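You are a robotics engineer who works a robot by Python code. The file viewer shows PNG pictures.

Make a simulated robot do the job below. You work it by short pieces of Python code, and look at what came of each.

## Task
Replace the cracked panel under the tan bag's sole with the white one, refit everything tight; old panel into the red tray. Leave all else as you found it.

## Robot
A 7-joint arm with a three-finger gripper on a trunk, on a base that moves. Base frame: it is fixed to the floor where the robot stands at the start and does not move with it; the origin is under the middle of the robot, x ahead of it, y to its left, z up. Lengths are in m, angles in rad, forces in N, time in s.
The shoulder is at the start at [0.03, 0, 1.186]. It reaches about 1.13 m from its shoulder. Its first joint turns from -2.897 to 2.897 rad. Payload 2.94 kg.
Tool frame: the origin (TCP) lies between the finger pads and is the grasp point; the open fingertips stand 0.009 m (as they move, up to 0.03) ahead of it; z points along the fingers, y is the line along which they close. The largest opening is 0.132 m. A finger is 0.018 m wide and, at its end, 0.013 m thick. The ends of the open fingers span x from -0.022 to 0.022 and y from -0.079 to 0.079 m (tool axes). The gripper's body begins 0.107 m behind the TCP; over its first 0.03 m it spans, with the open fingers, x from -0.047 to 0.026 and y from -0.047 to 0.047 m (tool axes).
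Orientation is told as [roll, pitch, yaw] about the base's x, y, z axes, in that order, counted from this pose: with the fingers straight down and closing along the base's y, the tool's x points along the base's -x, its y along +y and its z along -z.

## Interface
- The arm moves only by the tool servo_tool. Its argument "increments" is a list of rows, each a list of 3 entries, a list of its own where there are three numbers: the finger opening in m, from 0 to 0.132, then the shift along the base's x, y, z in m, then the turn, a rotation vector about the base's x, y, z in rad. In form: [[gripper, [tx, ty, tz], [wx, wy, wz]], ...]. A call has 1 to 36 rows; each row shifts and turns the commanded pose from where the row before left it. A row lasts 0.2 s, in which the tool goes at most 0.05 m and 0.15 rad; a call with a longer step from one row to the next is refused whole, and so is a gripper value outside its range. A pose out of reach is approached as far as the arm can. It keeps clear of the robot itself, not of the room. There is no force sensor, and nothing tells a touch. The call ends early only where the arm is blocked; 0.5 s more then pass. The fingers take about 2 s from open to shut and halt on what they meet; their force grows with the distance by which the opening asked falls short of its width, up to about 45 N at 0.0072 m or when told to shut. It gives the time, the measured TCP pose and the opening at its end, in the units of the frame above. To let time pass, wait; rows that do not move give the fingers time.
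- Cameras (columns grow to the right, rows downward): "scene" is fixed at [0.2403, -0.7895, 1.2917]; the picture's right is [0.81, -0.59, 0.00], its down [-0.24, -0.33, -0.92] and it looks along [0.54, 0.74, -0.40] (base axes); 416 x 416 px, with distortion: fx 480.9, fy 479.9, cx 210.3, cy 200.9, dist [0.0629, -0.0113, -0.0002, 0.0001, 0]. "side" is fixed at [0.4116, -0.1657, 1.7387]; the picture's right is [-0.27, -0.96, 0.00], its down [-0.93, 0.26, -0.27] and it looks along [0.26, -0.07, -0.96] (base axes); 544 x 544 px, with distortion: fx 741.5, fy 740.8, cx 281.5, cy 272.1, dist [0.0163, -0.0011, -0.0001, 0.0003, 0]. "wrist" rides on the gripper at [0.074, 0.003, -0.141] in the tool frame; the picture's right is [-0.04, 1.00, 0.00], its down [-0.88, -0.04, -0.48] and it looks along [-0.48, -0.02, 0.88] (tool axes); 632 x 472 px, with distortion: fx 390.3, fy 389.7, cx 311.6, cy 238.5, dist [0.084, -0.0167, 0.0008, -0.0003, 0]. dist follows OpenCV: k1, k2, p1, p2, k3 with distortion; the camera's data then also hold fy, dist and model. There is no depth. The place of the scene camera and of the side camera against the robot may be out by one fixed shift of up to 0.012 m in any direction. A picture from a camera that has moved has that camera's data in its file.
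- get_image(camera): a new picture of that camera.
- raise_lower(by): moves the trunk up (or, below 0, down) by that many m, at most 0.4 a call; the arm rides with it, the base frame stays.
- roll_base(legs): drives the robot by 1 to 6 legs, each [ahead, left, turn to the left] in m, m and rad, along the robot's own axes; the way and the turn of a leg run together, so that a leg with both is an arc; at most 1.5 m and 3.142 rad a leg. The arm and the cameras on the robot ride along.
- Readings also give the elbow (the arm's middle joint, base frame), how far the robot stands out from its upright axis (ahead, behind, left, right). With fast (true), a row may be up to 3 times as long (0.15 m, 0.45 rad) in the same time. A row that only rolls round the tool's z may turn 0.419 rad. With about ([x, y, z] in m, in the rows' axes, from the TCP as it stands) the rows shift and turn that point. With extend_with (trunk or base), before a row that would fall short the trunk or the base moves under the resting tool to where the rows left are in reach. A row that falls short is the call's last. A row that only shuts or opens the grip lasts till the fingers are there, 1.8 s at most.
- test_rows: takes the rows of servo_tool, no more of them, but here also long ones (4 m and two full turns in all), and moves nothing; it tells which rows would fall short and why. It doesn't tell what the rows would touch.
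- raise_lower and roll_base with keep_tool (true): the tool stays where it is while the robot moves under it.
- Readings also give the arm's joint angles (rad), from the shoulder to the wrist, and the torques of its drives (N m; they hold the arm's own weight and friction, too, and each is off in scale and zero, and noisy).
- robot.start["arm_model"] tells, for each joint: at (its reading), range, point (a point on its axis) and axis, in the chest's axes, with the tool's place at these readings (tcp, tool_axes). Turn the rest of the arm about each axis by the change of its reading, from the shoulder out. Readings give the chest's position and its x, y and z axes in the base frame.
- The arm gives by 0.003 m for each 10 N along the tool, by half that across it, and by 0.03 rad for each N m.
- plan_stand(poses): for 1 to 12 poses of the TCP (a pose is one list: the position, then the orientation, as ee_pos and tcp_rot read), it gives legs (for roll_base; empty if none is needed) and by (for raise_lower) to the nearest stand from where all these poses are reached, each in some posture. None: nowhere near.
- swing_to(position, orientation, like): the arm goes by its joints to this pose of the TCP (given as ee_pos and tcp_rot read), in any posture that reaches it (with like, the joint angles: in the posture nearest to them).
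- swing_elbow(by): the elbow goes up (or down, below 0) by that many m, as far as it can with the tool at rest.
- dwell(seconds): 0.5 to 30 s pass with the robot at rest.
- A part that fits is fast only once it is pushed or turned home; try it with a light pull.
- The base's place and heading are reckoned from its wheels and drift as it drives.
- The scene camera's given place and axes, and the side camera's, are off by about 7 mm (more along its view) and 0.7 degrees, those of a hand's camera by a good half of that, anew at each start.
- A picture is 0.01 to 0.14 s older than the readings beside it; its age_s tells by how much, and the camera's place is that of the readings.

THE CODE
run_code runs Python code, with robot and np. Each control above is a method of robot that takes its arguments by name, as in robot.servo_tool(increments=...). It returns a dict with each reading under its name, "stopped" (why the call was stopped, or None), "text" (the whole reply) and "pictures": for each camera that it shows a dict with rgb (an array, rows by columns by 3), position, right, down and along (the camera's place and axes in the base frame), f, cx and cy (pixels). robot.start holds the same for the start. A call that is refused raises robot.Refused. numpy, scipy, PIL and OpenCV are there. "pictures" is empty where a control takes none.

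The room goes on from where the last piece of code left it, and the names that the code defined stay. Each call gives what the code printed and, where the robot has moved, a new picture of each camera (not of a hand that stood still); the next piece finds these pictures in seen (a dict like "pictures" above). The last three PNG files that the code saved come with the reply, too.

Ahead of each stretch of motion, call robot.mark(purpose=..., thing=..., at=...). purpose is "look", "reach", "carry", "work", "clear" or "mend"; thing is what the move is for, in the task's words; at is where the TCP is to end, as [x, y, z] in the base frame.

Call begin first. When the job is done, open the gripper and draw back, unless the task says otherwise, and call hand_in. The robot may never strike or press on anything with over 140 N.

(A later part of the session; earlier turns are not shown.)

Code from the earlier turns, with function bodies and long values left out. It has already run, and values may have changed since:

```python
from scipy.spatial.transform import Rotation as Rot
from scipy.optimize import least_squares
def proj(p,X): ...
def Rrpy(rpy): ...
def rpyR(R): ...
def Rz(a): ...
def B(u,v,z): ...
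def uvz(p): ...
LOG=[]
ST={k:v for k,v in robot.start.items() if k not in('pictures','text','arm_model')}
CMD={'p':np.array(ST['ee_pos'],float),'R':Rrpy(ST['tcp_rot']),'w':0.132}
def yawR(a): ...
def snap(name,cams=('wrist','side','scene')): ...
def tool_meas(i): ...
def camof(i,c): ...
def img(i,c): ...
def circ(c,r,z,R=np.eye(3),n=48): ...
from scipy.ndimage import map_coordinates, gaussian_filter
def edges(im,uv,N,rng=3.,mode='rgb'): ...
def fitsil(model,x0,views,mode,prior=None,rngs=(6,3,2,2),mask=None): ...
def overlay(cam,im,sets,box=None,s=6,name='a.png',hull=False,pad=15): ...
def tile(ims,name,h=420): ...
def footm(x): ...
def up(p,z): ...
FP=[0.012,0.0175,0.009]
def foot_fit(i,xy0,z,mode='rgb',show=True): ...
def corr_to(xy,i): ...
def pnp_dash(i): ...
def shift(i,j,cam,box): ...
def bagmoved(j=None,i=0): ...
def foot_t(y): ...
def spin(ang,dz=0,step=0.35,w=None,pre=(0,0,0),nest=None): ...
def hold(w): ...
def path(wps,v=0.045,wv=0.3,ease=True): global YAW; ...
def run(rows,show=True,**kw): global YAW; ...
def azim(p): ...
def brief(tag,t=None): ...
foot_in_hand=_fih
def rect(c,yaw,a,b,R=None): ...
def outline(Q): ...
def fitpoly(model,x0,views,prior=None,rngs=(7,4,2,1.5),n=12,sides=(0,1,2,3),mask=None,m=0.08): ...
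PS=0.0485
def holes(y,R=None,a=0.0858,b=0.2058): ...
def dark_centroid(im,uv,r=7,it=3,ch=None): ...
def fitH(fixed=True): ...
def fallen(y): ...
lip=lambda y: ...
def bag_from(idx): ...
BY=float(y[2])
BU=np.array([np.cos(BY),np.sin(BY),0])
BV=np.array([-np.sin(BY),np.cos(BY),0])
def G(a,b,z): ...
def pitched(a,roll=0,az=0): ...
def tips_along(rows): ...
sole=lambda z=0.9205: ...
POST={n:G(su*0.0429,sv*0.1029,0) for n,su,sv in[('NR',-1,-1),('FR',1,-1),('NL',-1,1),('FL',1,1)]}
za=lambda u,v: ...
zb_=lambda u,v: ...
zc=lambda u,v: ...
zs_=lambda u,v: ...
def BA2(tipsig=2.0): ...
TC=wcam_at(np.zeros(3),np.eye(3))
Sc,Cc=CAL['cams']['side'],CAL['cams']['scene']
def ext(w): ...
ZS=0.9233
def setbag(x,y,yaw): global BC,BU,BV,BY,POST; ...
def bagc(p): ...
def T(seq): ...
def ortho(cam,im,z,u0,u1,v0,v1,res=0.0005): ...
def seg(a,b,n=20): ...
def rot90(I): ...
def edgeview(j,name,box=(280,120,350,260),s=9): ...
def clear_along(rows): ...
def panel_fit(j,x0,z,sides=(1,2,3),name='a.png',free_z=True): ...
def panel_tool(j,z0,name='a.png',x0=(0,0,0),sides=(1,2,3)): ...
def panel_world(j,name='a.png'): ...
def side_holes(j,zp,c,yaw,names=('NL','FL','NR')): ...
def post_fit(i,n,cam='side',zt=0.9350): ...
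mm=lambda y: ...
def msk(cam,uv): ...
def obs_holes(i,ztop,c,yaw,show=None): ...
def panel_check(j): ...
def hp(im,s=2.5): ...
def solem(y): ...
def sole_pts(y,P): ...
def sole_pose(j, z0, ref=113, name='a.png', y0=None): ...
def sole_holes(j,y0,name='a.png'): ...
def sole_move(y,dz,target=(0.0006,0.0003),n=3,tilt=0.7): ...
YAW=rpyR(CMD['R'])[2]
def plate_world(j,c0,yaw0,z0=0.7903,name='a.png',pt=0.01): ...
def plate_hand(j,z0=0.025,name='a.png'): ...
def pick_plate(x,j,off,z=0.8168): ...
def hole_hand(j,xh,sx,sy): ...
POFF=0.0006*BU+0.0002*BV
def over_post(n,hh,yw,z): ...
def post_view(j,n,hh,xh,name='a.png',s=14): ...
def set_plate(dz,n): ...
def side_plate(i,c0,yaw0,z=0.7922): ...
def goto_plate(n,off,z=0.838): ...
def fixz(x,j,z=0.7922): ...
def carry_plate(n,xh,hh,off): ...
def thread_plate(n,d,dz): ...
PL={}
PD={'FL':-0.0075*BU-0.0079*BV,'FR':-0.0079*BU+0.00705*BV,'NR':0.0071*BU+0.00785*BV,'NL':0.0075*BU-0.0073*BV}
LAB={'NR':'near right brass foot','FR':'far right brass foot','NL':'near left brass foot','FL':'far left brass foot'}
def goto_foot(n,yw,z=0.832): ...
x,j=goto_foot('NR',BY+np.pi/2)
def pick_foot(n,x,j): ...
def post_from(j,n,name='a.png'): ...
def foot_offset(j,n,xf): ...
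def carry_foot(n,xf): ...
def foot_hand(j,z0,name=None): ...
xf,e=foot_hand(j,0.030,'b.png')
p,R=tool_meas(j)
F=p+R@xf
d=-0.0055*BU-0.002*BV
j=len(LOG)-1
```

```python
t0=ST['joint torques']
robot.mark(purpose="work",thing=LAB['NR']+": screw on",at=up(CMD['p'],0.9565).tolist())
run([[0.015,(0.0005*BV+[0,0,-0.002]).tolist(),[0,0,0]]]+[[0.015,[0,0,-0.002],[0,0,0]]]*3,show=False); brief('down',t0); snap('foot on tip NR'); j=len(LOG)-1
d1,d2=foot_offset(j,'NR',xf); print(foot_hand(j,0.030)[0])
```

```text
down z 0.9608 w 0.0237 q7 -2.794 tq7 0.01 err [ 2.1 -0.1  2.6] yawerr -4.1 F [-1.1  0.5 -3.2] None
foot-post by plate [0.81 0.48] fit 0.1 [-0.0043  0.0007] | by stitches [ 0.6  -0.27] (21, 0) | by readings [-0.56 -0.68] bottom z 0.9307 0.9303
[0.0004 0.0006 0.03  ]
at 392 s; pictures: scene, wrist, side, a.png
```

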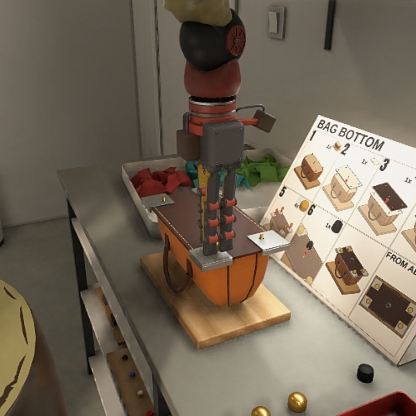

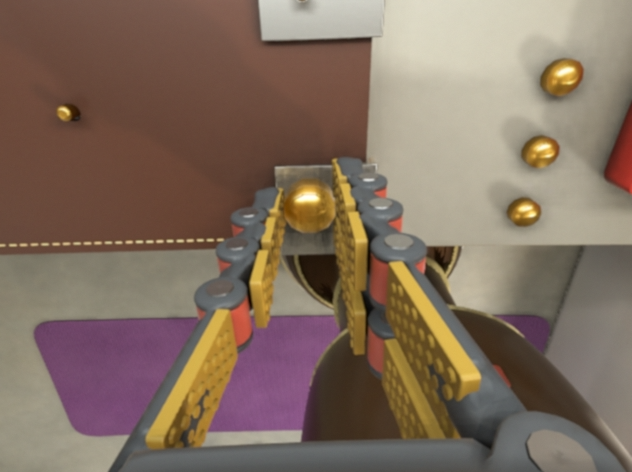

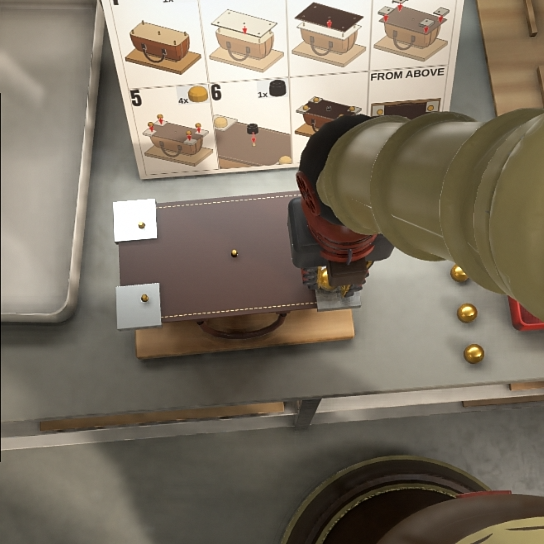

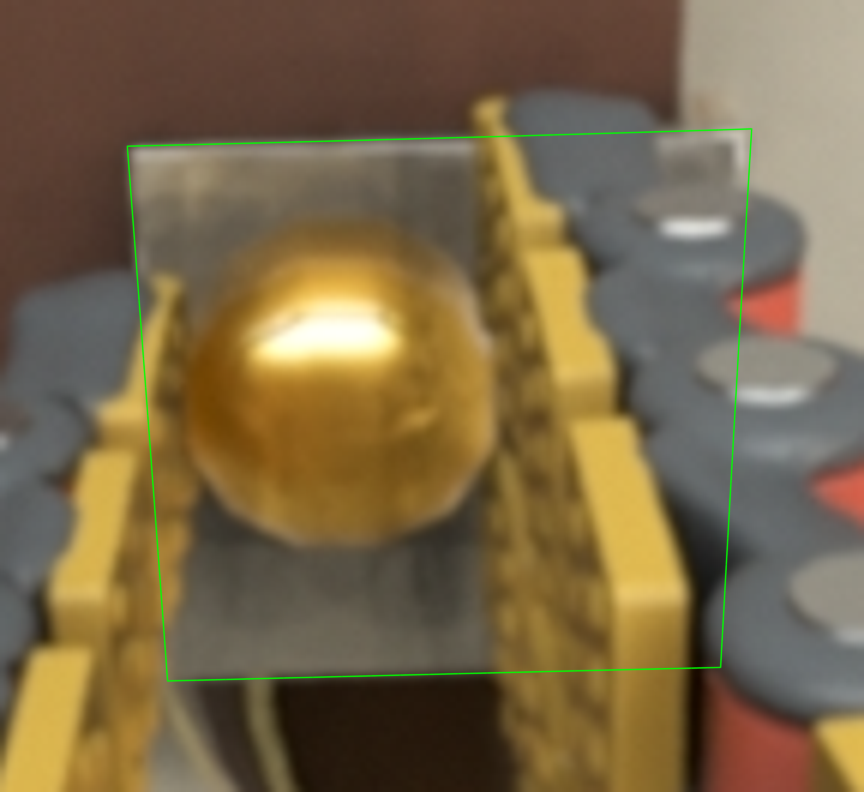

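```python
SCR={}
def stroke(n,ang,dz,w=None,t0=None,step=0.41):
    run(spin(-ang,dz=dz,step=step,w=w),show=False); SCR[n]=SCR.get(n,0)+ang; brief('turned %.2f'%SCR[n],t0); snap('foot turned '+n); j=len(LOG)-1
    return j
run([[0.015,[0,0,-0.0015],[0,0,0]]],show=False); brief('press',t0)
j=stroke('NR',2.85-ST['joint angles'][6],-0.0008,t0=t0)
print(foot_hand(j,0.030)[0],tool_meas(j)[0]); d1,d2=foot_offset(j,'NR',xf); bagmoved()
```

```text
press z 0.9608 w 0.0237 q7 -2.794 tq7 -0.05 err [ 2.1 -0.1  4.1] yawerr -4.1 F [-0.  -0.5 -9.5] None
turned 5.64 z 0.9608 w 0.0237 q7 2.836 tq7 -0.07 err [1.9 1.6 4.9] yawerr -0.1 F [ 2.3 -1.3 -7.5] None
[0.0003 0.0005 0.03  ] [ 0.6148 -0.2857  0.96  ]
foot-post by plate [1.97 1.2 ] fit 0.21 [-0.0329  0.0021] | by stitches [ 0.58 -0.02] (21, 0) | by readings [-0.53 -0.14] bottom z 0.93 0.9296
board NR [-0.63  0.74] board FR [-0.19  0.73] bag [-0.5   0.74] ref tray [-0.01 -0.  ]
at 395 s; pictures: scene, wrist, side, a.png
```

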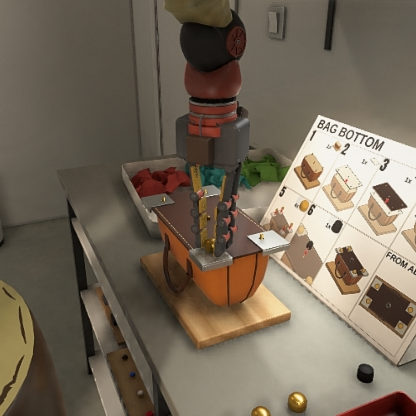

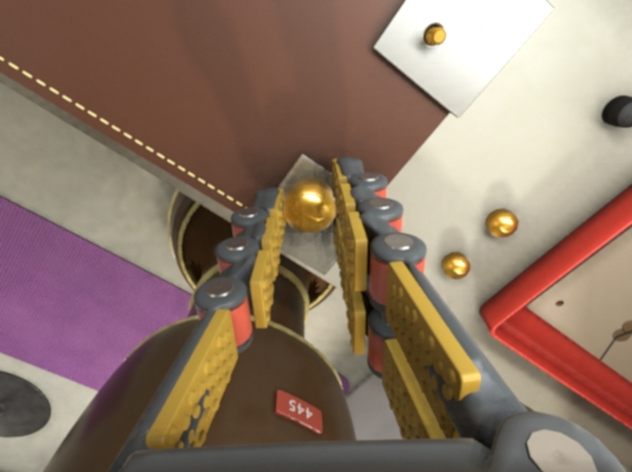

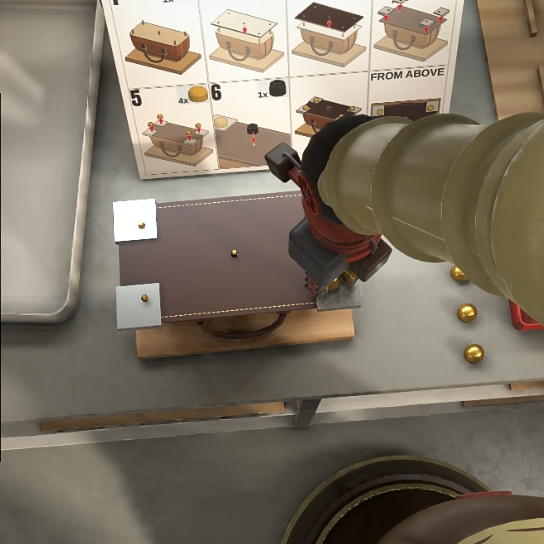

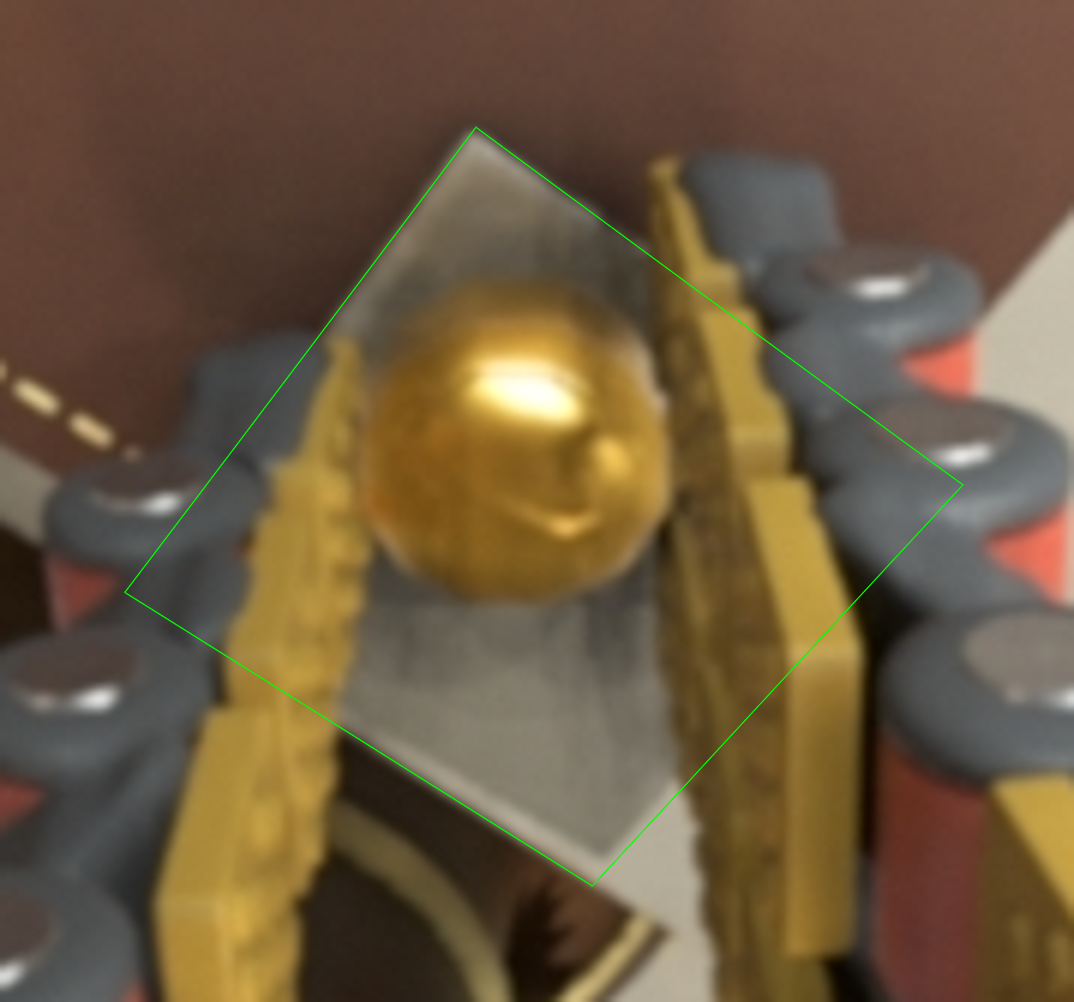

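```python
def foot_height(j):
    """foot's bottom height from the wrist picture, with the foot on the post's axis (gripped: in the nest)"""
    x,e=fitsil(lambda y:foot_t([0.0004,y[0],y[1]]),[0.0004,0.030],[(TC,img(j,'wrist'))],'rgb',prior=[0.001,1],rngs=(4,3,2),mask=lambda uv,N:np.abs(N[:,1])>0.5)
    pp,RR,nn,ee=pnp_dash(j); return x[1],tool_meas(j)[0][2]-x[1],pp[2]-x[1]
FXY={}
def rewind(n,dz,zb,w=0.0205):
    a=ST['joint angles'][6]+2.85
    run([[0.034,[0,0,0],[0,0,0]]]+spin(a,step=0.41,w=0.034,nest=np.zeros(3),dz=dz),show=False); snap('foot wound '+n); j=len(LOG)-1; t0=ST['joint torques']
    x,e=foot_fit(j,POST[n]+POFF,zb,show=False); d,p=corr_to(x,j); print('  corr',(d*1000).round(1),round(e,2),'z',p[2].round(4)); FXY[n]=x[:2]
    if np.linalg.norm(d)>0.003: raise RuntimeError('odd')
    if np.linalg.norm(d)<0.0005: d=np.zeros(3)
    run([[w,(0.8*d).tolist(),[0,0,0]]]+hold(w)*(4 if d.any() else 1),show=False); snap('foot regrip '+n); brief('grip',t0); print('   h',np.round(foot_height(len(LOG)-1),4))
    return t0
print(np.round(foot_height(j-1),4),np.round(foot_height(j),4))
t0=rewind('NR',0.001,0.9296)
j=stroke('NR',2.85-ST['joint angles'][6],-0.0012,t0=t0); print('   h',np.round(foot_height(j),4)); bagmoved()
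```

```text
[0.0301 0.9306 0.9302] [0.0299 0.93   0.9296]
  corr [1.2 0.6 0. ] 0.28 z 0.9577
grip z 0.9581 w 0.024 q7 -2.833 tq7 -0.07 err [2.5 0.1 1.2] yawerr -7.1 F [-1.2  2.2  0.2] None
   h [0.0291 0.9291 0.9292]
turned 11.33 z 0.9586 w 0.0243 q7 2.852 tq7 -0.08 err [2.8 0.5 2.9] yawerr -6.1 F [-1.8  2.7 -1.8] None
   h [0.0293 0.9285 0.9282]
board NR [-0.62  0.84] board FR [-0.2   0.77] bag [-0.51  0.74] ref tray [0.   0.01]
at 404 s; pictures: scene, wrist, side
```

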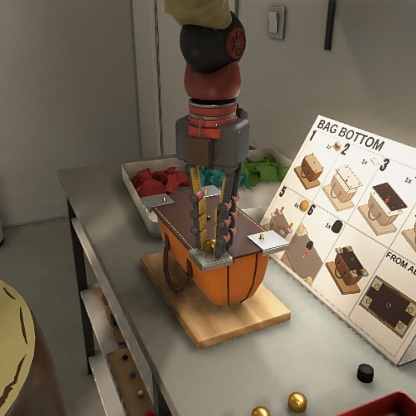

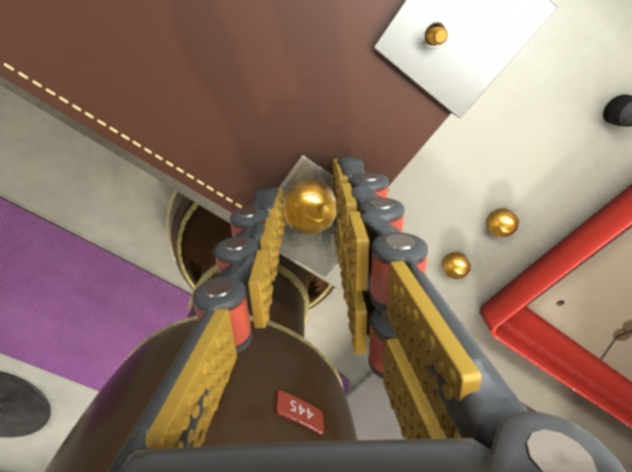

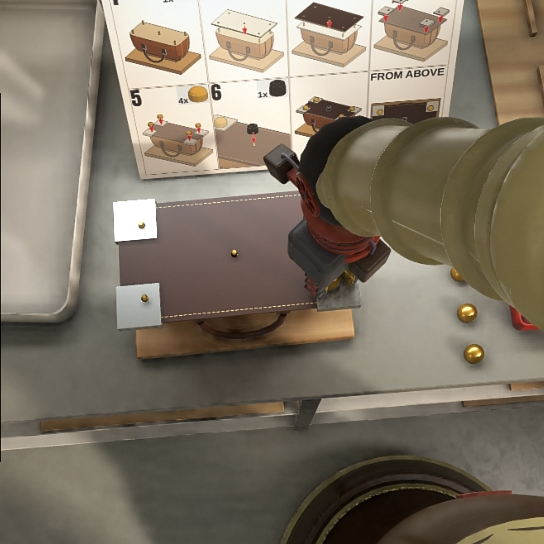

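```python
for i,a in ((12,0),(13,.4),(20,3.5),(22,3.5),(25,9.2),(28,9.2),(31,15),(34,15),(36,18.8),(41,0),(42,4.8),(44,4.8),(45,10.5),(48,16.2),(50,16.2),(55,0),(56,4.8),(59,10.5),(62,16.2),(69,0),(70,4.8),(73,10.5),(76,16.2)):
    try: print(i,a,np.round(foot_height(i),4),LOG[i][2]['gripper_width'])
    except Exception as e: print(i,e)
```

```text
12 0 [0.0294 0.9263 0.926 ] 0.0239
13 0.4 [0.029  0.9271 0.9265] 0.0237
20 3.5 [0.0286 0.9288 0.9283] 0.0237
22 3.5 [0.0309 0.9272 0.9276] 0.0241
25 9.2 [0.0309 0.928  0.9283] 0.0241
28 9.2 [0.0313 0.9274 0.9276] 0.0246
31 15 [0.0308 0.9291 0.9291] 0.0246
34 15 [0.03   0.9305 0.9301] 0.0237
36 18.8 [0.0304 0.9296 0.929 ] 0.0237
41 0 [0.0297 0.9273 0.928 ] 0.0239
42 4.8 [0.0288 0.9297 0.9297] 0.0239
44 4.8 [0.0301 0.9282 0.9284] 0.0239
45 10.5 [0.0299 0.929  0.9295] 0.0239
48 16.2 [0.0318 0.9292 0.9294] 0.0239
50 16.2 [0.0326 0.9295 0.9295] 0.0243
55 0 [0.0302 0.9257 0.926 ] 0.024
56 4.8 [0.029  0.9283 0.9286] 0.024
59 10.5 [0.0286 0.928  0.9291] 0.0238
62 16.2 [0.0301 0.9275 0.928 ] 0.0245
69 0 [0.0284 0.9273 0.9277] 0.0241
70 4.8 [0.0271 0.929  0.9296] 0.024
73 10.5 [0.0288 0.9281 0.9281] 0.0246
76 16.2 [0.0264 0.9307 0.9305] 0.0235
at 404 s; pictures: none, as the robot has not moved
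```

```python
t0=rewind('NR',0.0005,0.9284)
j=stroke('NR',2.85-ST['joint angles'][6],-0.0010,t0=t0); print('   h',np.round(foot_height(j),4)); bagmoved()
```

```text
corr [0.2 0.8 0. ] 0.41 z 0.9572
grip z 0.9577 w 0.0238 q7 -2.841 tq7 -0.07 err [1.9 0.5 1.5] yawerr -4.1 F [-2.5  2.9 -0.3] None
   h [0.0281 0.9297 0.9294]
turned 17.02 z 0.9563 w 0.0238 q7 2.834 tq7 -0.04 err [ 2.3 -0.1  1.1] yawerr -6.1 F [-2.9  1.2 -3.6] None
   h [0.0286 0.9279 0.928 ]
board NR [-0.62  0.75] board FR [-0.19  0.74] bag [-0.48  0.67] ref tray [0.01 0.  ]
at 414 s; pictures: scene, wrist, side
```

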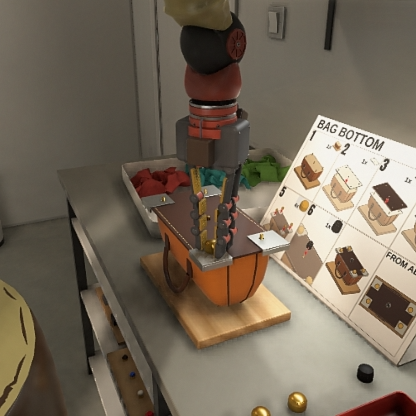

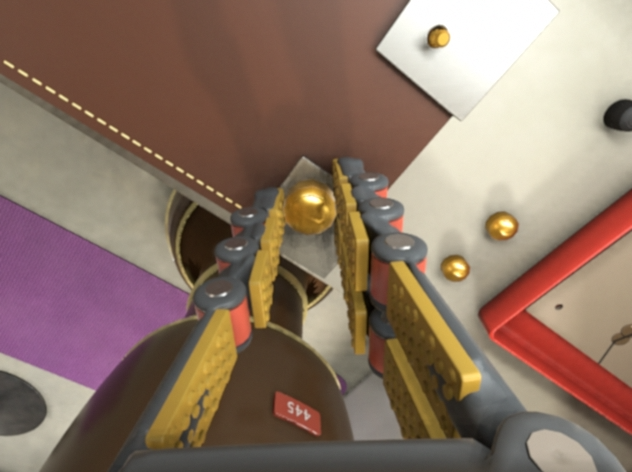

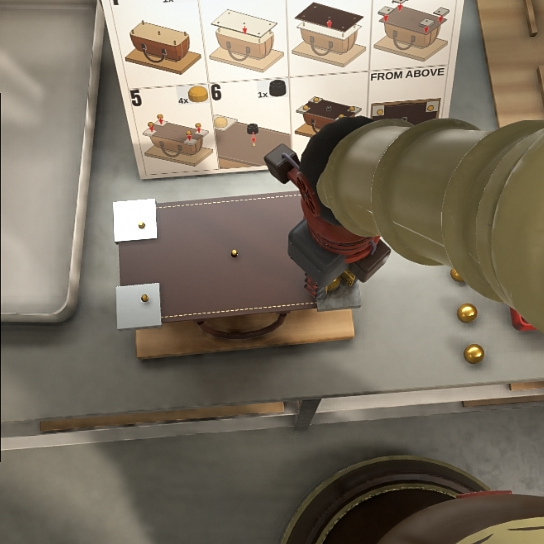

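```python
t0=rewind('NR',0.0012,0.9275)
def finish(n,t0,piece=0.6,thr=0.25,dzr=0.00016):
    while ST['joint angles'][6]<2.80:
        a=min(piece,2.85-ST['joint angles'][6])
        run(spin(-a,dz=-a*dzr,step=0.3),show=False); SCR[n]+=a; brief('turned %.2f'%SCR[n],t0)
        ye=Rot.from_matrix(Rrpy(ST['tcp_rot'])@CMD['R'].T).as_rotvec()[2]
        if abs(ST['joint torques'][6])>thr or abs(ye)>0.02 or ST['stopped']: return True
    return False
r=finish('NR',t0); snap('foot fin NR'); j=len(LOG)-1; print(r,np.round(foot_height(j),4)); bagmoved()
```

```text
corr [0.1 0.2 0. ] 0.51 z 0.9572
grip z 0.9568 w 0.0243 q7 -2.848 tq7 -0.1 err [1.5 0.7 0.4] yawerr -1.1 F [ 1.9 -1.6  0.2] None
   h [0.0306 0.9261 0.9265]
turned 17.62 z 0.9567 w 0.0243 q7 -2.236 tq7 -0.02 err [1.6 1.  0.4] yawerr -3.1 F [1.3 0.9 0.5] None
turned 18.22 z 0.9575 w 0.0239 q7 -1.644 tq7 -0.02 err [1.7 1.1 1.3] yawerr -2.1 F [ 2.  -1.1  1.3] None
turned 18.82 z 0.9564 w 0.0239 q7 -1.049 tq7 -0.06 err [ 2.1 -0.4  0.3] yawerr -2.1 F [-0.2 -1.6  3.6] None
turned 19.42 z 0.9566 w 0.0239 q7 -0.456 tq7 0.11 err [ 2.1 -0.1  0.6] yawerr -4.1 F [ 1.5 -0.6  1.5] None
turned 20.02 z 0.9568 w 0.0239 q7 0.141 tq7 0.01 err [ 1.8 -0.1  0.8] yawerr -2.1 F [1.6 0.2 0.6] None
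turned 20.62 z 0.9574 w 0.0241 q7 0.728 tq7 0.12 err [1.8 0.6 1.5] yawerr -2.1 F [ 2.1 -3.7  2.1] None
turned 21.22 z 0.9574 w 0.024 q7 1.332 tq7 0.13 err [2.5 0.1 1.6] yawerr -5.1 F [ 2.3 -3.4  1.4] None
turned 21.82 z 0.958 w 0.0247 q7 1.943 tq7 -0.05 err [0.6 0.4 2.3] yawerr -3.1 F [-0.6  0.7  1.5] None
turned 22.42 z 0.9566 w 0.0239 q7 2.553 tq7 -0.03 err [2.1 0.2 1. ] yawerr -1.1 F [-0.7  1.7 -0.3] None
turned 22.72 z 0.9568 w 0.0239 q7 2.85 tq7 0.14 err [ 2.  -0.1  1.3] yawerr -4.1 F [-2.1  0.8  1.2] None
False [0.0305 0.9268 0.9275]
board NR [-0.65  0.82] board FR [-0.16  0.75] bag [-0.48  0.71] ref tray [0. 0.]
at 428 s; pictures: scene, wrist, side
```

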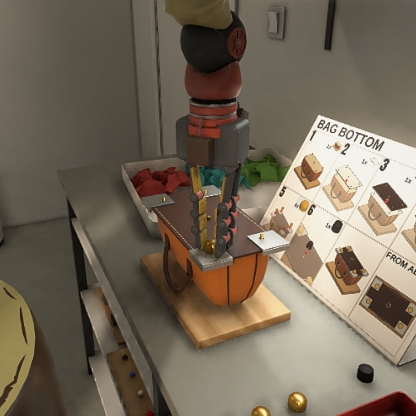

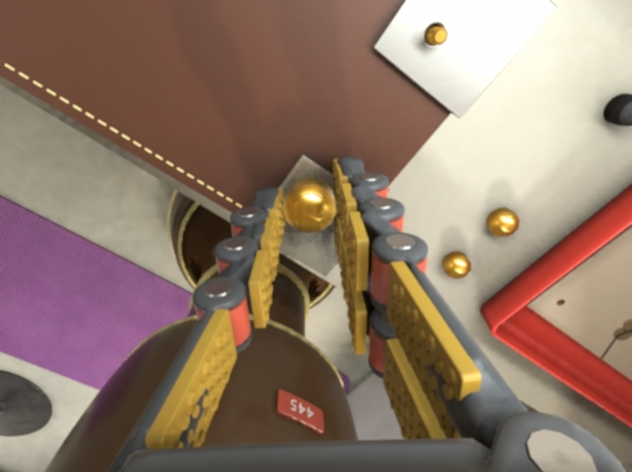

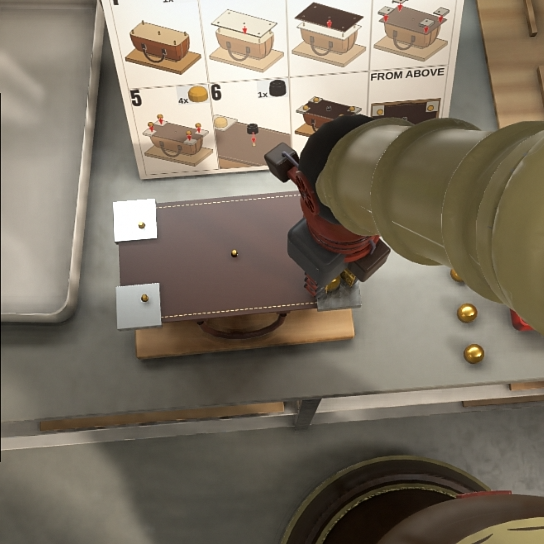

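```python
run([[0.034,[0,0,0],[0,0,0]]]+spin(1.57,step=0.41,w=0.034,nest=np.zeros(3),dz=0.0004)+[[0.015,[0,0,0],[0,0,0]]]+hold(0.015),show=False); t0=ST['joint torques']; brief('grip',t0); snap('tight grip NR'); js=[len(LOG)-1]
for k in range(6):
    run(spin(-0.13,step=0.13),show=False); brief('t%d'%k,t0); snap('tight step',cams=('wrist','scene')); js.append(len(LOG)-1)
    if abs(ST['joint torques'][6])>0.6: break
tile([img(i,'wrist')[170:245,272:347] for i in js[:4]],'a.png',450);tile([img(i,'wrist')[170:245,272:347] for i in js[3:]],'b.png',450)
bagmoved()
```

```text
grip z 0.9586 w 0.0239 q7 1.269 tq7 -0.14 err [1.6 1.7 2.7] yawerr -4.1 F [0. 0. 0.] None
t0 z 0.9587 w 0.0239 q7 1.405 tq7 0.14 err [1.7 1.6 2.8] yawerr 5.9 F [-2.   2.5  0.5] None
t1 z 0.9587 w 0.0239 q7 1.527 tq7 0.3 err [1.6 1.8 2.8] yawerr 6.9 F [-2.3 -0.5 -0.1] None
t2 z 0.958 w 0.0244 q7 1.651 tq7 0.14 err [1.7 2.7 2.1] yawerr 10.9 F [-1.6 -4.4  1. ] None
t3 z 0.9579 w 0.0238 q7 1.785 tq7 0.08 err [0.7 0.4 2. ] yawerr 4.9 F [-3.6 -0.5 -0.5] None
t4 z 0.958 w 0.0238 q7 1.922 tq7 0.16 err [0.7 0.7 2.1] yawerr 6.9 F [-3.5  2.3 -0.4] None
t5 z 0.958 w 0.0238 q7 2.063 tq7 0.08 err [0.9 0.8 2.1] yawerr 2.9 F [-4.5 -0.5  0.1] None
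board NR [-0.55  0.73] board FR [-0.16  0.74] bag [-0.49  0.73] ref tray [0. 0.]
at 435 s; pictures: scene, wrist, side, a.png, b.png
```

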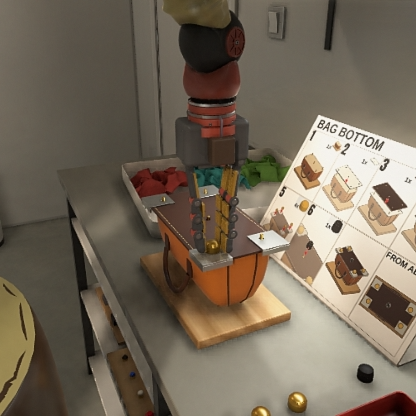

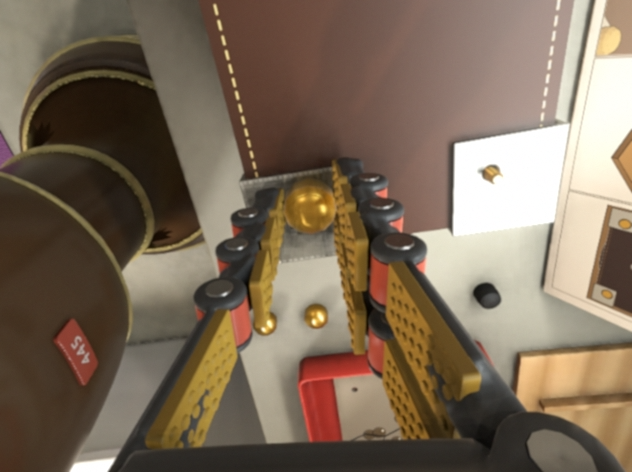

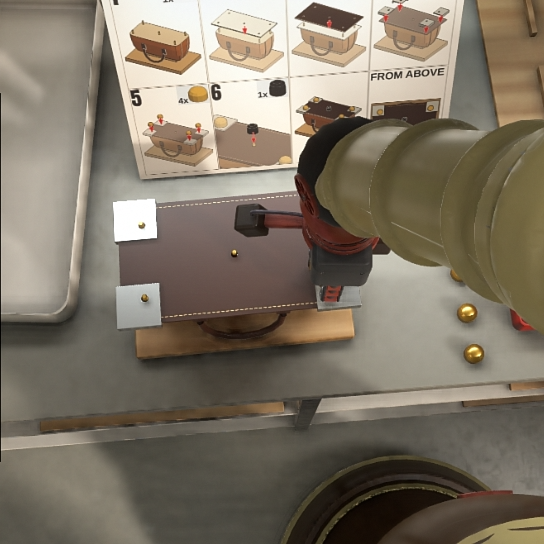

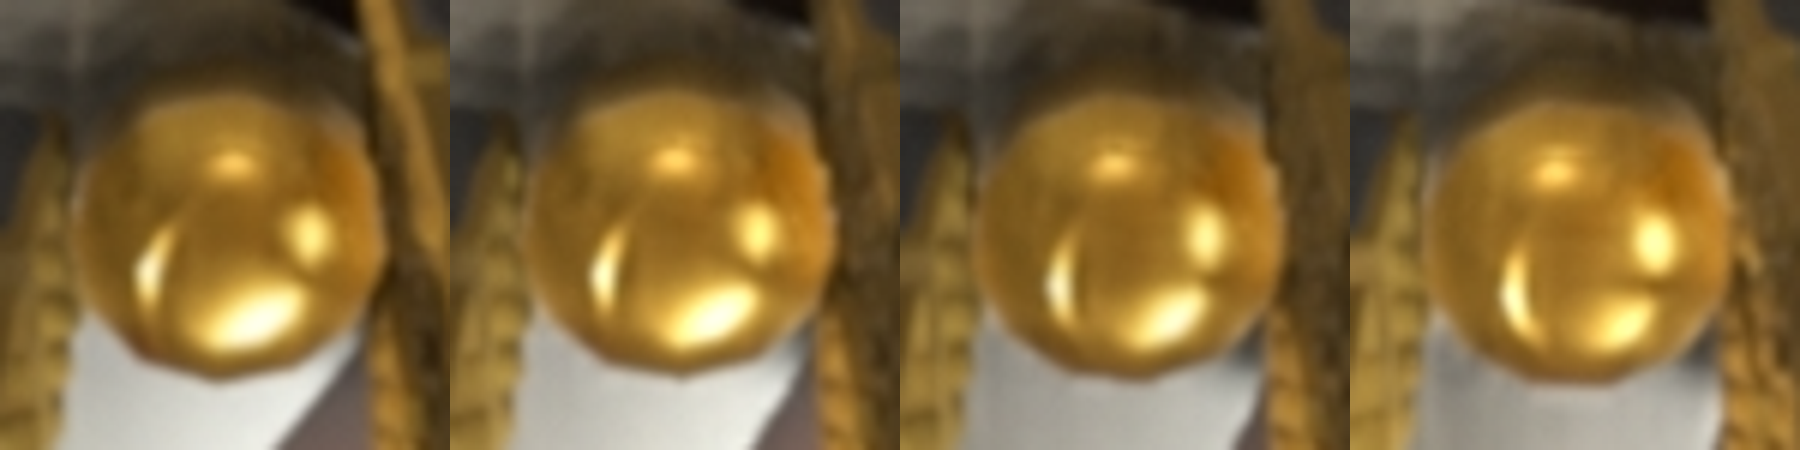

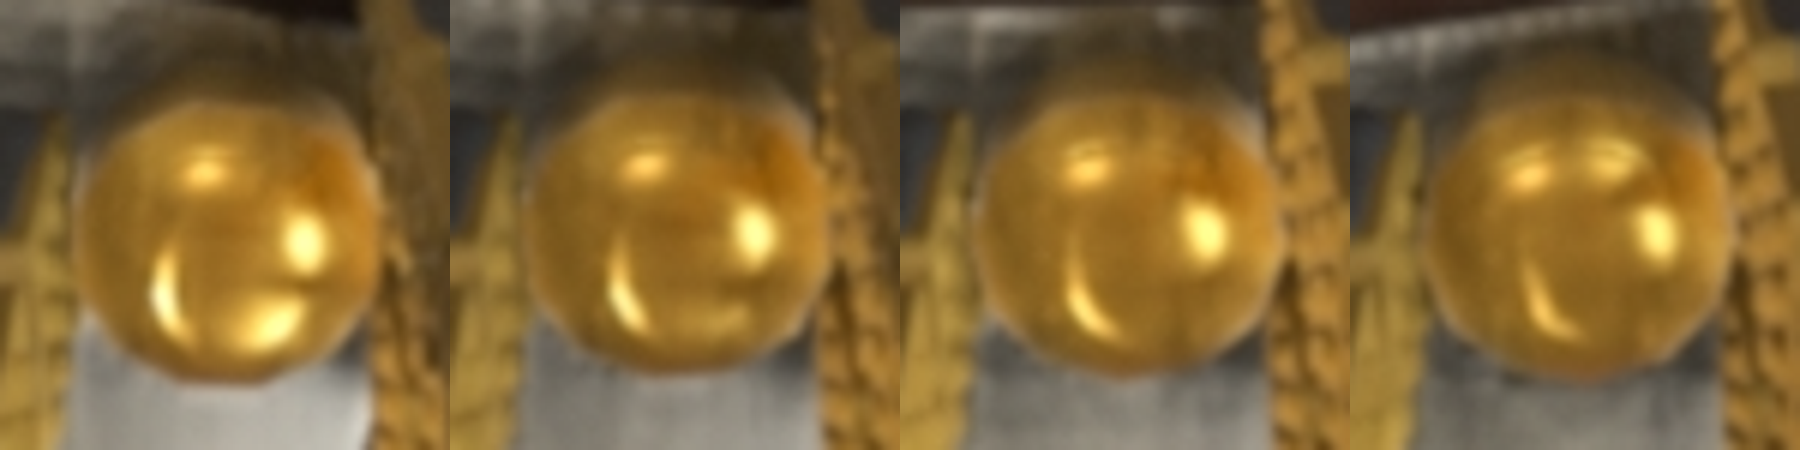

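```python
def foot_phase(j,z0=None):
    im=img(j,'wrist')
    if z0 is None: z0=tool_meas(j)[0][2]-0.9263
    x,e=fitsil(lambda y:foot_t([y[0],y[1],z0]),[0.0003,0.0004],[(TC,im)],'gold',prior=[0.001,0.001],rngs=(4,2),mask=lambda uv,N:N[:,1]>0.3)
    th=np.linspace(-1.0,1.0,81); zr=z0-0.0115; r0=0.0116
    P=lambda r:np.c_[x[0]-r*np.cos(th),x[1]+r*np.sin(th),np.full(len(th),zr)]
    uv=proj(TC,P(r0)); N=proj(TC,P(r0+0.001))-uv; s=np.linalg.norm(N,axis=1); N/=s[:,None]
    o,w=edges(im,uv,N,2.5,'rgb'); o=o/s; ok=w>1
    A=np.c_[np.ones(len(th)),np.cos(th),np.sin(th),np.cos(2*th),np.cos(12*th),np.sin(12*th)]
    c=least_squares(lambda c:(A@c-o)[ok],np.zeros(6),loss='soft_l1',f_scale=0.1).x
    ph=np.arctan2(c[5],c[4])/12; yw=rpyR(tool_meas(j)[1])[2]
    return ph,(yw+ph)%(np.pi/6),np.hypot(c[4],c[5])
for i in js: print(i,np.round(foot_phase(i),3))
for i in range(js[0]-12,js[0]): print(i,LOG[i][0],np.round(foot_phase(i),3))
```

```text
186 [-0.093  0.38   0.183]
187 [-0.034  0.319  0.124]
188 [0.093 0.317 0.095]
189 [0.211 0.308 0.112]
190 [-0.219  0.267  0.14 ]
191 [0.219 0.052 0.01 ]
192 [0.051 0.273 0.195]
174 foot low NR [0.218 0.05  0.323]
175 foot on tip NR [0.171 0.005 0.067]
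176 foot turned NR [0.164 0.118 0.161]
177 foot wound NR [-0.233  0.163  0.099]
178 foot regrip NR [-0.22   0.175  0.036]
179 foot turned NR [0.251 0.201 0.111]
180 foot wound NR [-0.138  0.28   0.094]
181 foot regrip NR [-0.198  0.219  0.043]
182 foot turned NR [-0.227  0.258  0.124]
183 foot wound NR [-0.115  0.301  0.185]
184 foot regrip NR [-0.084  0.33   0.069]
185 foot fin NR [-0.194  0.28   0.018]
at 435 s; pictures: none, as the robot has not moved
```

```python
def pull_check(n,dz=0.004,w=0.015):
    t0=ST['joint torques']; z0=tool_meas(len(LOG)-1)[0][2]
    run([[w,[0,0,dz/2],[0,0,0]]]*2+hold(w),show=False); brief('pull',t0); snap('pull '+n); j=len(LOG)-1
    print('  rose mm',round((tool_meas(j)[0][2]-z0)*1000,1)); return tool_meas(j)[0][2]-z0
pull_check('NR')
robot.mark(purpose="clear",thing=LAB['NR'],at=up(CMD['p'],0.986).tolist())
run([[0.036,[0,0,0],[0,0,0]]],show=False)
x,j=goto_foot('FR',BY+np.pi/2)
bagmoved()
tile([img(1,'scene')[225:275,190:240],img(j,'scene')[225:275,190:240]],'b.png',700)
```

```text
pull z 0.958 w 0.0238 q7 2.07 tq7 0.11 err [ 0.8  0.8 -1.9] yawerr -2.1 F [-1.   2.   7.7] None
  rose mm 0.5
t 442.7 pos [0.6148, -0.4765, 0.8335] uvz [ 0.692  -0.3553  0.8335] rot [0.002, 0.001, 1.385] w 0.036 stop None 
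  q [0.045, 0.288, 0.764, 1.766, -0.005, 0.319, -1.623] tq [-0.08, -18.34, -21.68, -4.17, -0.05, -0.32, 0.03]
  meas-cmd mm [ 1.269  -0.3329  1.5   ] mrad [-0.6203  2.1483 -6.4841]
[ 0.6132 -0.4763  0.012 ] 0.20429371295224286 [ 0.613  -0.4764]
board NR [-1.01  0.86] board FR [-3.22 -2.39] bag [-0.87  1.01] ref tray [-0.    0.01]
at 443 s; pictures: scene, wrist, side, a.png, b.png
```

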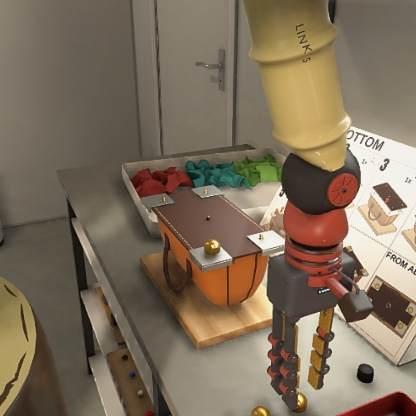

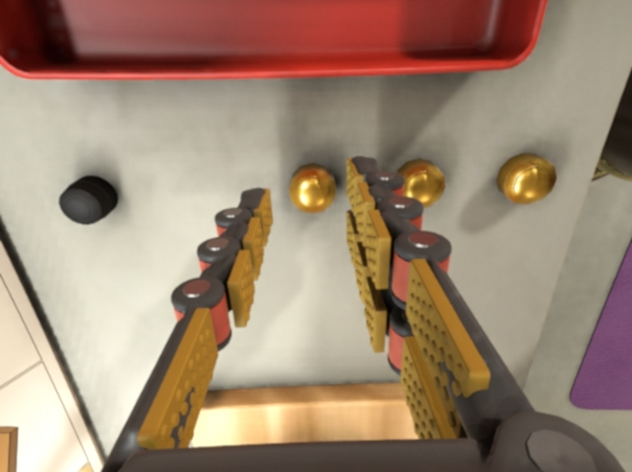

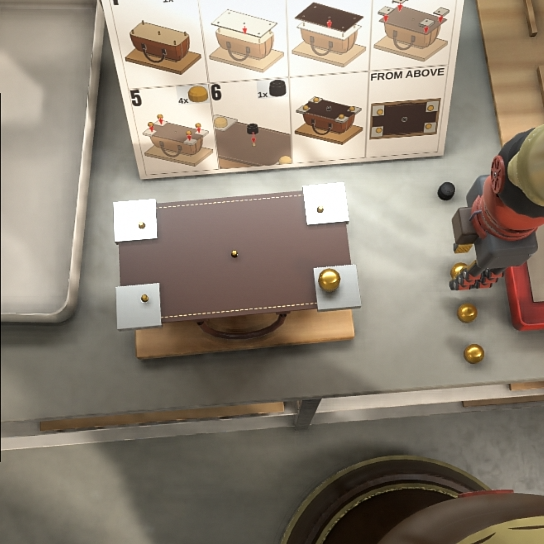

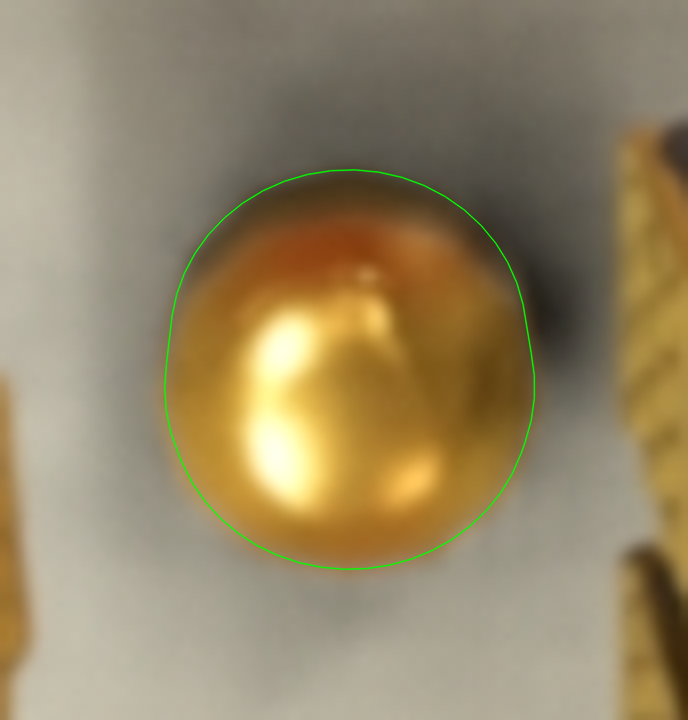

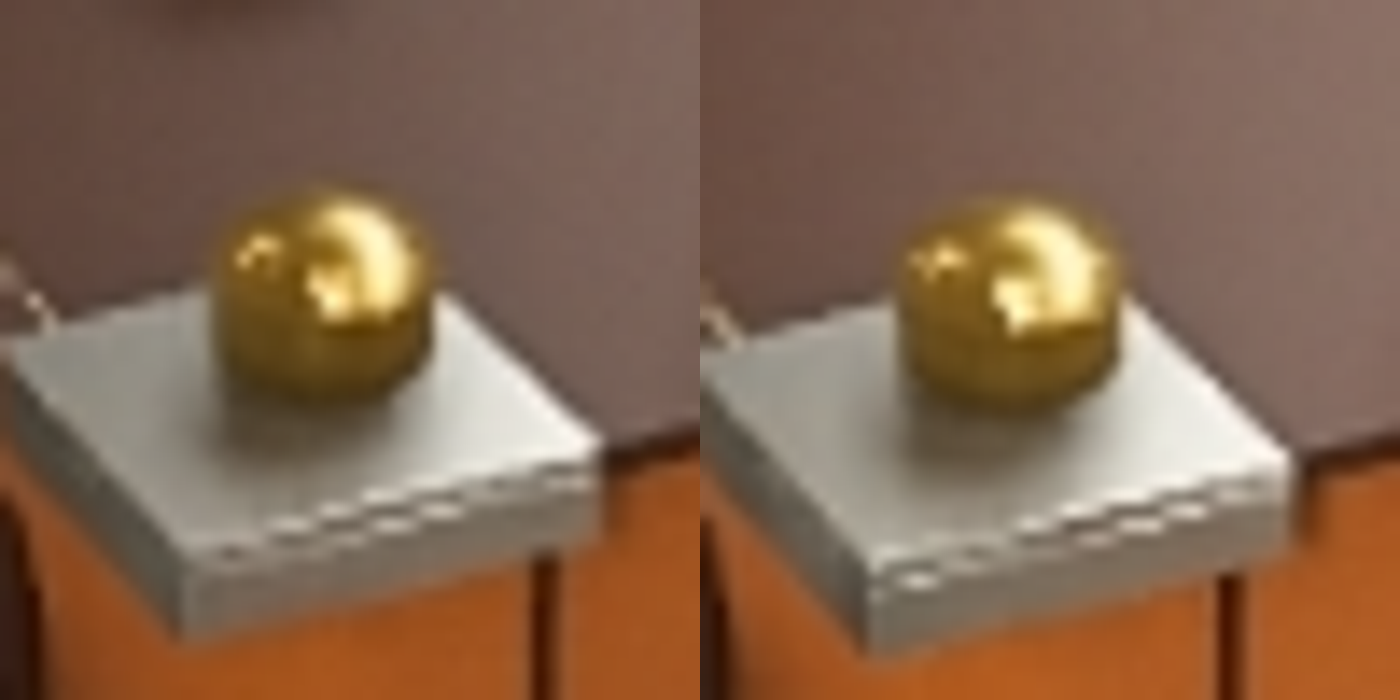

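```python
print('foot',shift(1,j,'scene',(204,237,222,256)),'bag seam',shift(1,j,'scene',(218,270,240,305)),'board',shift(1,j,'scene',(180,320,230,352)))
def bag_side(j,ref=148,skip=None):
    """sole's pose from its stitches in the side camera, against picture ref"""
    bb=np.arange(-0.082,0.082,0.0007);P=np.vstack([np.c_[np.full(len(bb),a0+da),bb,0*bb] for a0 in(-0.0652,0.0652) for da in np.arange(-0.002,0.0021,0.0007)]);P=P[~((P[:,0]<0)&(np.abs(P[:,1])<0.02))]
    X=lambda y:np.array([0.6760,-0.1923,ZS])+Rz(-0.17931)@np.array([y[0],y[1],0])+P@Rz(-0.17931+y[2]).T
    A=hp(img(ref,'side'));Bm=hp(img(j,'side'))
    smp=lambda I,uv:map_coordinates(I,[uv[:,1],uv[:,0]],order=3,mode='nearest')
    a=smp(A,proj(Sc,X([0,0,0])))
    s=least_squares(lambda q:smp(Bm,proj(Sc,X(q)))*q[3]-a,[0,0,0,1],x_scale=[1e-3,1e-3,1e-2,1],loss='soft_l1',f_scale=0.1)
    return s.x
for i in (171,j): print(i,LOG[i][0],(bag_side(i)*1000).round(2))
for n,b in (('FL',(110,197,160,243)),('NL',(112,280,164,331)),('FR',(300,179,350,226)),('C',(228,246,241,260))): print(n,shift(171,j,'side',b))
```

```text
foot [-0.95  0.65] bag seam [-0.93  0.16] board [-0.94  0.88]
171 over foot NR [  -0.01   -0.02   -0.12 1056.65]
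194 over foot FR [  -0.77   -0.14   -4.15 1011.03]
FL [0.15 0.09]
NL [-0.03  0.19]
FR [0.2  0.93]
C [0.03 0.59]
at 443 s; pictures: none, as the robot has not moved
```

```python
BAG0=np.array([0.6760,-0.1923,-0.17931]); PL0={n:PL[n].copy() for n in PL}
def update_bag(q):
    c=np.r_[BAG0[:2],0]+Rz(BAG0[2])@np.array([q[0],q[1],0]); setbag(c[0],c[1],BAG0[2]+q[2])
    for n in PL:
        P=c+Rz(q[2])@(np.r_[PL0[n][:2],0]-np.r_[BAG0[:2],0]); PL[n]=PL0[n].copy(); PL[n][:2]=P[:2]; PL[n][3]+=q[2]
update_bag(bag_side(j))
def pick_foot(n,x,j):
    d,p=corr_to(x,j); t=CMD['p']+d; t[2]=0.8122-(p[2]-CMD['p'][2])*0.8; print('corr',(d*1000).round(1),t[2].round(4))
    run(path([(up(t,t[2]+0.012),None,0.036,0.01),(t,None,0.036,0.007)])+[[0.015,[0,0,0],[0,0,0]]]+hold(0.015),show=False); brief('grip'); snap('foot gripped '+n); j=len(LOG)-1
    xf,e=foot_hand(j,tool_meas(j)[0][2]-0.7812); print('in hand',(xf*1000).round(2),e)
    return xf
def carry_foot(n,xf):
    yw=azim(POST[n])+2.82; tgt=POST[n]+POFF-yawR(yw)@np.array([0.0004,0.0004,0])-np.array([0.001,0,0]); tgt[2]=0.9358+xf[2]; p0=CMD['p'].copy(); y0=YAW
    robot.mark(purpose="carry",thing=LAB[n],at=up(tgt,0.96).tolist())
    u0,v0,_=uvz(p0);u1,v1,_=uvz(tgt); zc=0.985 if v1<-0.1 else 0.992
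    rows=path([(up(p0,0.845),None,0.015,0.02),(B(0.6*u0+0.4*u1,-0.32,0.955),y0+0.35*(yw-y0),0.015),(B(u1,-0.25,zc),y0+(0.7 if v1<-0.1 else 0.5)*(yw-y0),0.015),(up(tgt,zc-0.002),yw,0.015),(tgt,yw,0.015,0.008)])
    run(rows); snap('foot over post '+n); j=len(LOG)-1
    x2,e=foot_hand(j,xf[2],'b.png'); print('in hand now',(x2*1000).round(2),e)
    return j,x2
xf=pick_foot('FR',x,j)
if 0.0225<ST['gripper_width']<0.0255:
    j,xf=carry_foot('FR',xf); d1,d2=foot_offset(j,'FR',xf)
```

```text
corr [-1.5  0.4  0. ] 0.8099
grip z 0.8124 w 0.0244 q7 -1.621 tq7 0.05 err [2.5 0.7 2.5] yawerr -2.5 F  None
in hand [ 1.28  0.49 30.08] 0.5253675737848056
t 448.5 pos [0.6998, -0.2997, 0.9678] uvz [ 0.743  -0.1659  0.9678] rot [0.002, 0.0, 2.939] w 0.0244 stop None 
  q [-0.325, 0.202, 0.585, 1.679, 0.0, 0.67, -2.812] tq [-0.47, -20.61, -24.31, -8.25, -0.06, -0.41, 0.02]
  meas-cmd mm [1.8636 1.0407 1.922 ] mrad [-1.9597  0.3993 -3.2261]
in hand now [ 1.01  0.6  30.08] 0.2257941627658866
foot-post by plate [0.98 0.51] fit 0.33 [ 0.0311 -0.0006] | by stitches [1.62 0.27] (24, 23) | by readings [1.14 0.02] bottom z 0.9374 0.9383
at 449 s; pictures: scene, wrist, side, b.png, a.png
```

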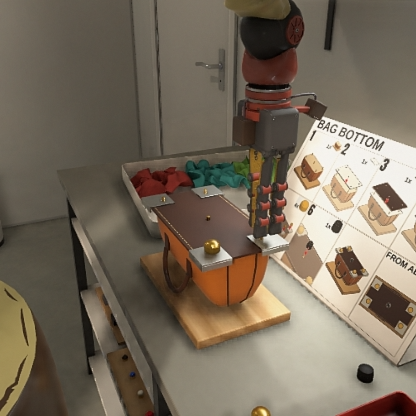

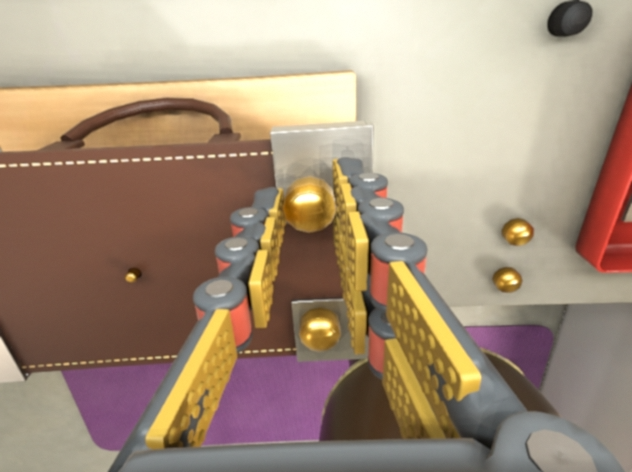

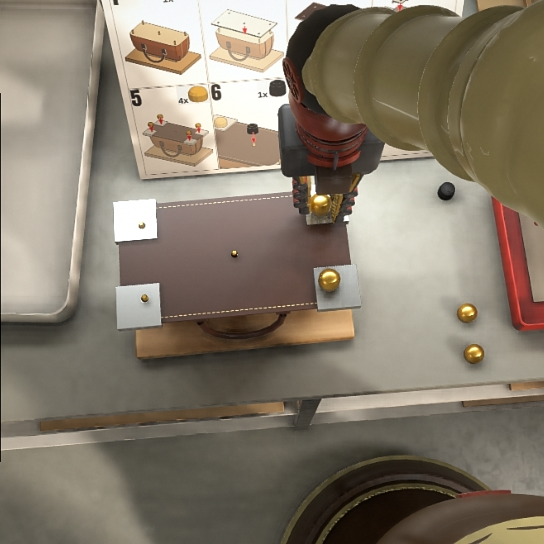

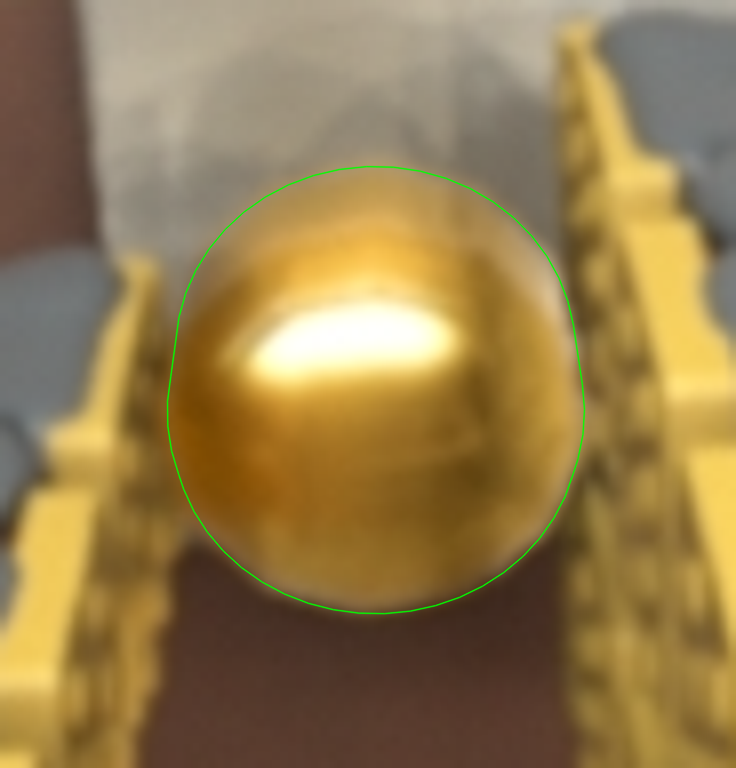

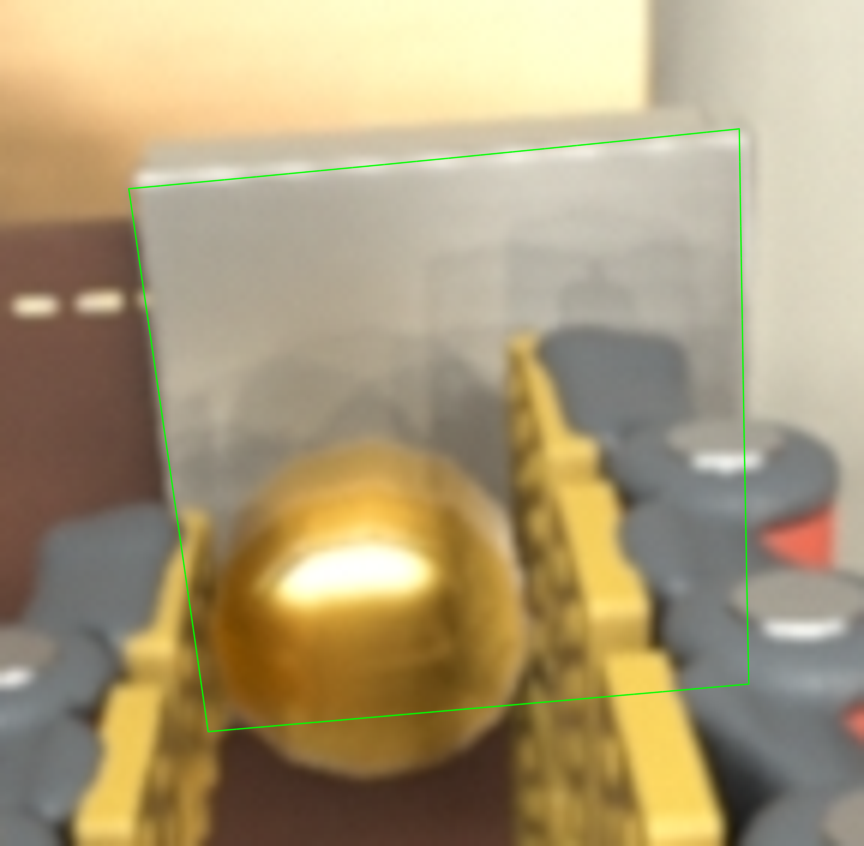

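```python
def lower_foot(n,d,dz,xf):
    t0=ST['joint torques']
    robot.mark(purpose="work",thing=LAB[n]+": screw on",at=up(CMD['p'],0.9565).tolist())
    run([[0.015,(d+[0,0,-0.001]).tolist(),[0,0,0]]]+[[0.015,[0,0,-(dz-0.001)/4],[0,0,0]]]*4,show=False); brief('down',t0); snap('foot on tip '+n); j=len(LOG)-1
    d1,d2=foot_offset(j,n,xf); print(foot_hand(j,xf[2])[0]); return t0,j
t0,j=lower_foot('FR',-0.0007*BU,0.008,xf)
```

```text
down z 0.9601 w 0.0244 q7 -2.81 tq7 0.01 err [ 1.1 -0.2  2.2] yawerr -3.2 F [ 1.3  1.6 -4. ] None
foot-post by plate [ 0.93 -0.16] fit 0.52 [ 0.0337 -0.    ] | by stitches [ 0.9  -0.42] (24, 22) | by readings [ 0.47 -0.79] bottom z 0.9302 0.9303
[0.0009 0.0005 0.0301]
at 450 s; pictures: scene, wrist, side, a.png
```

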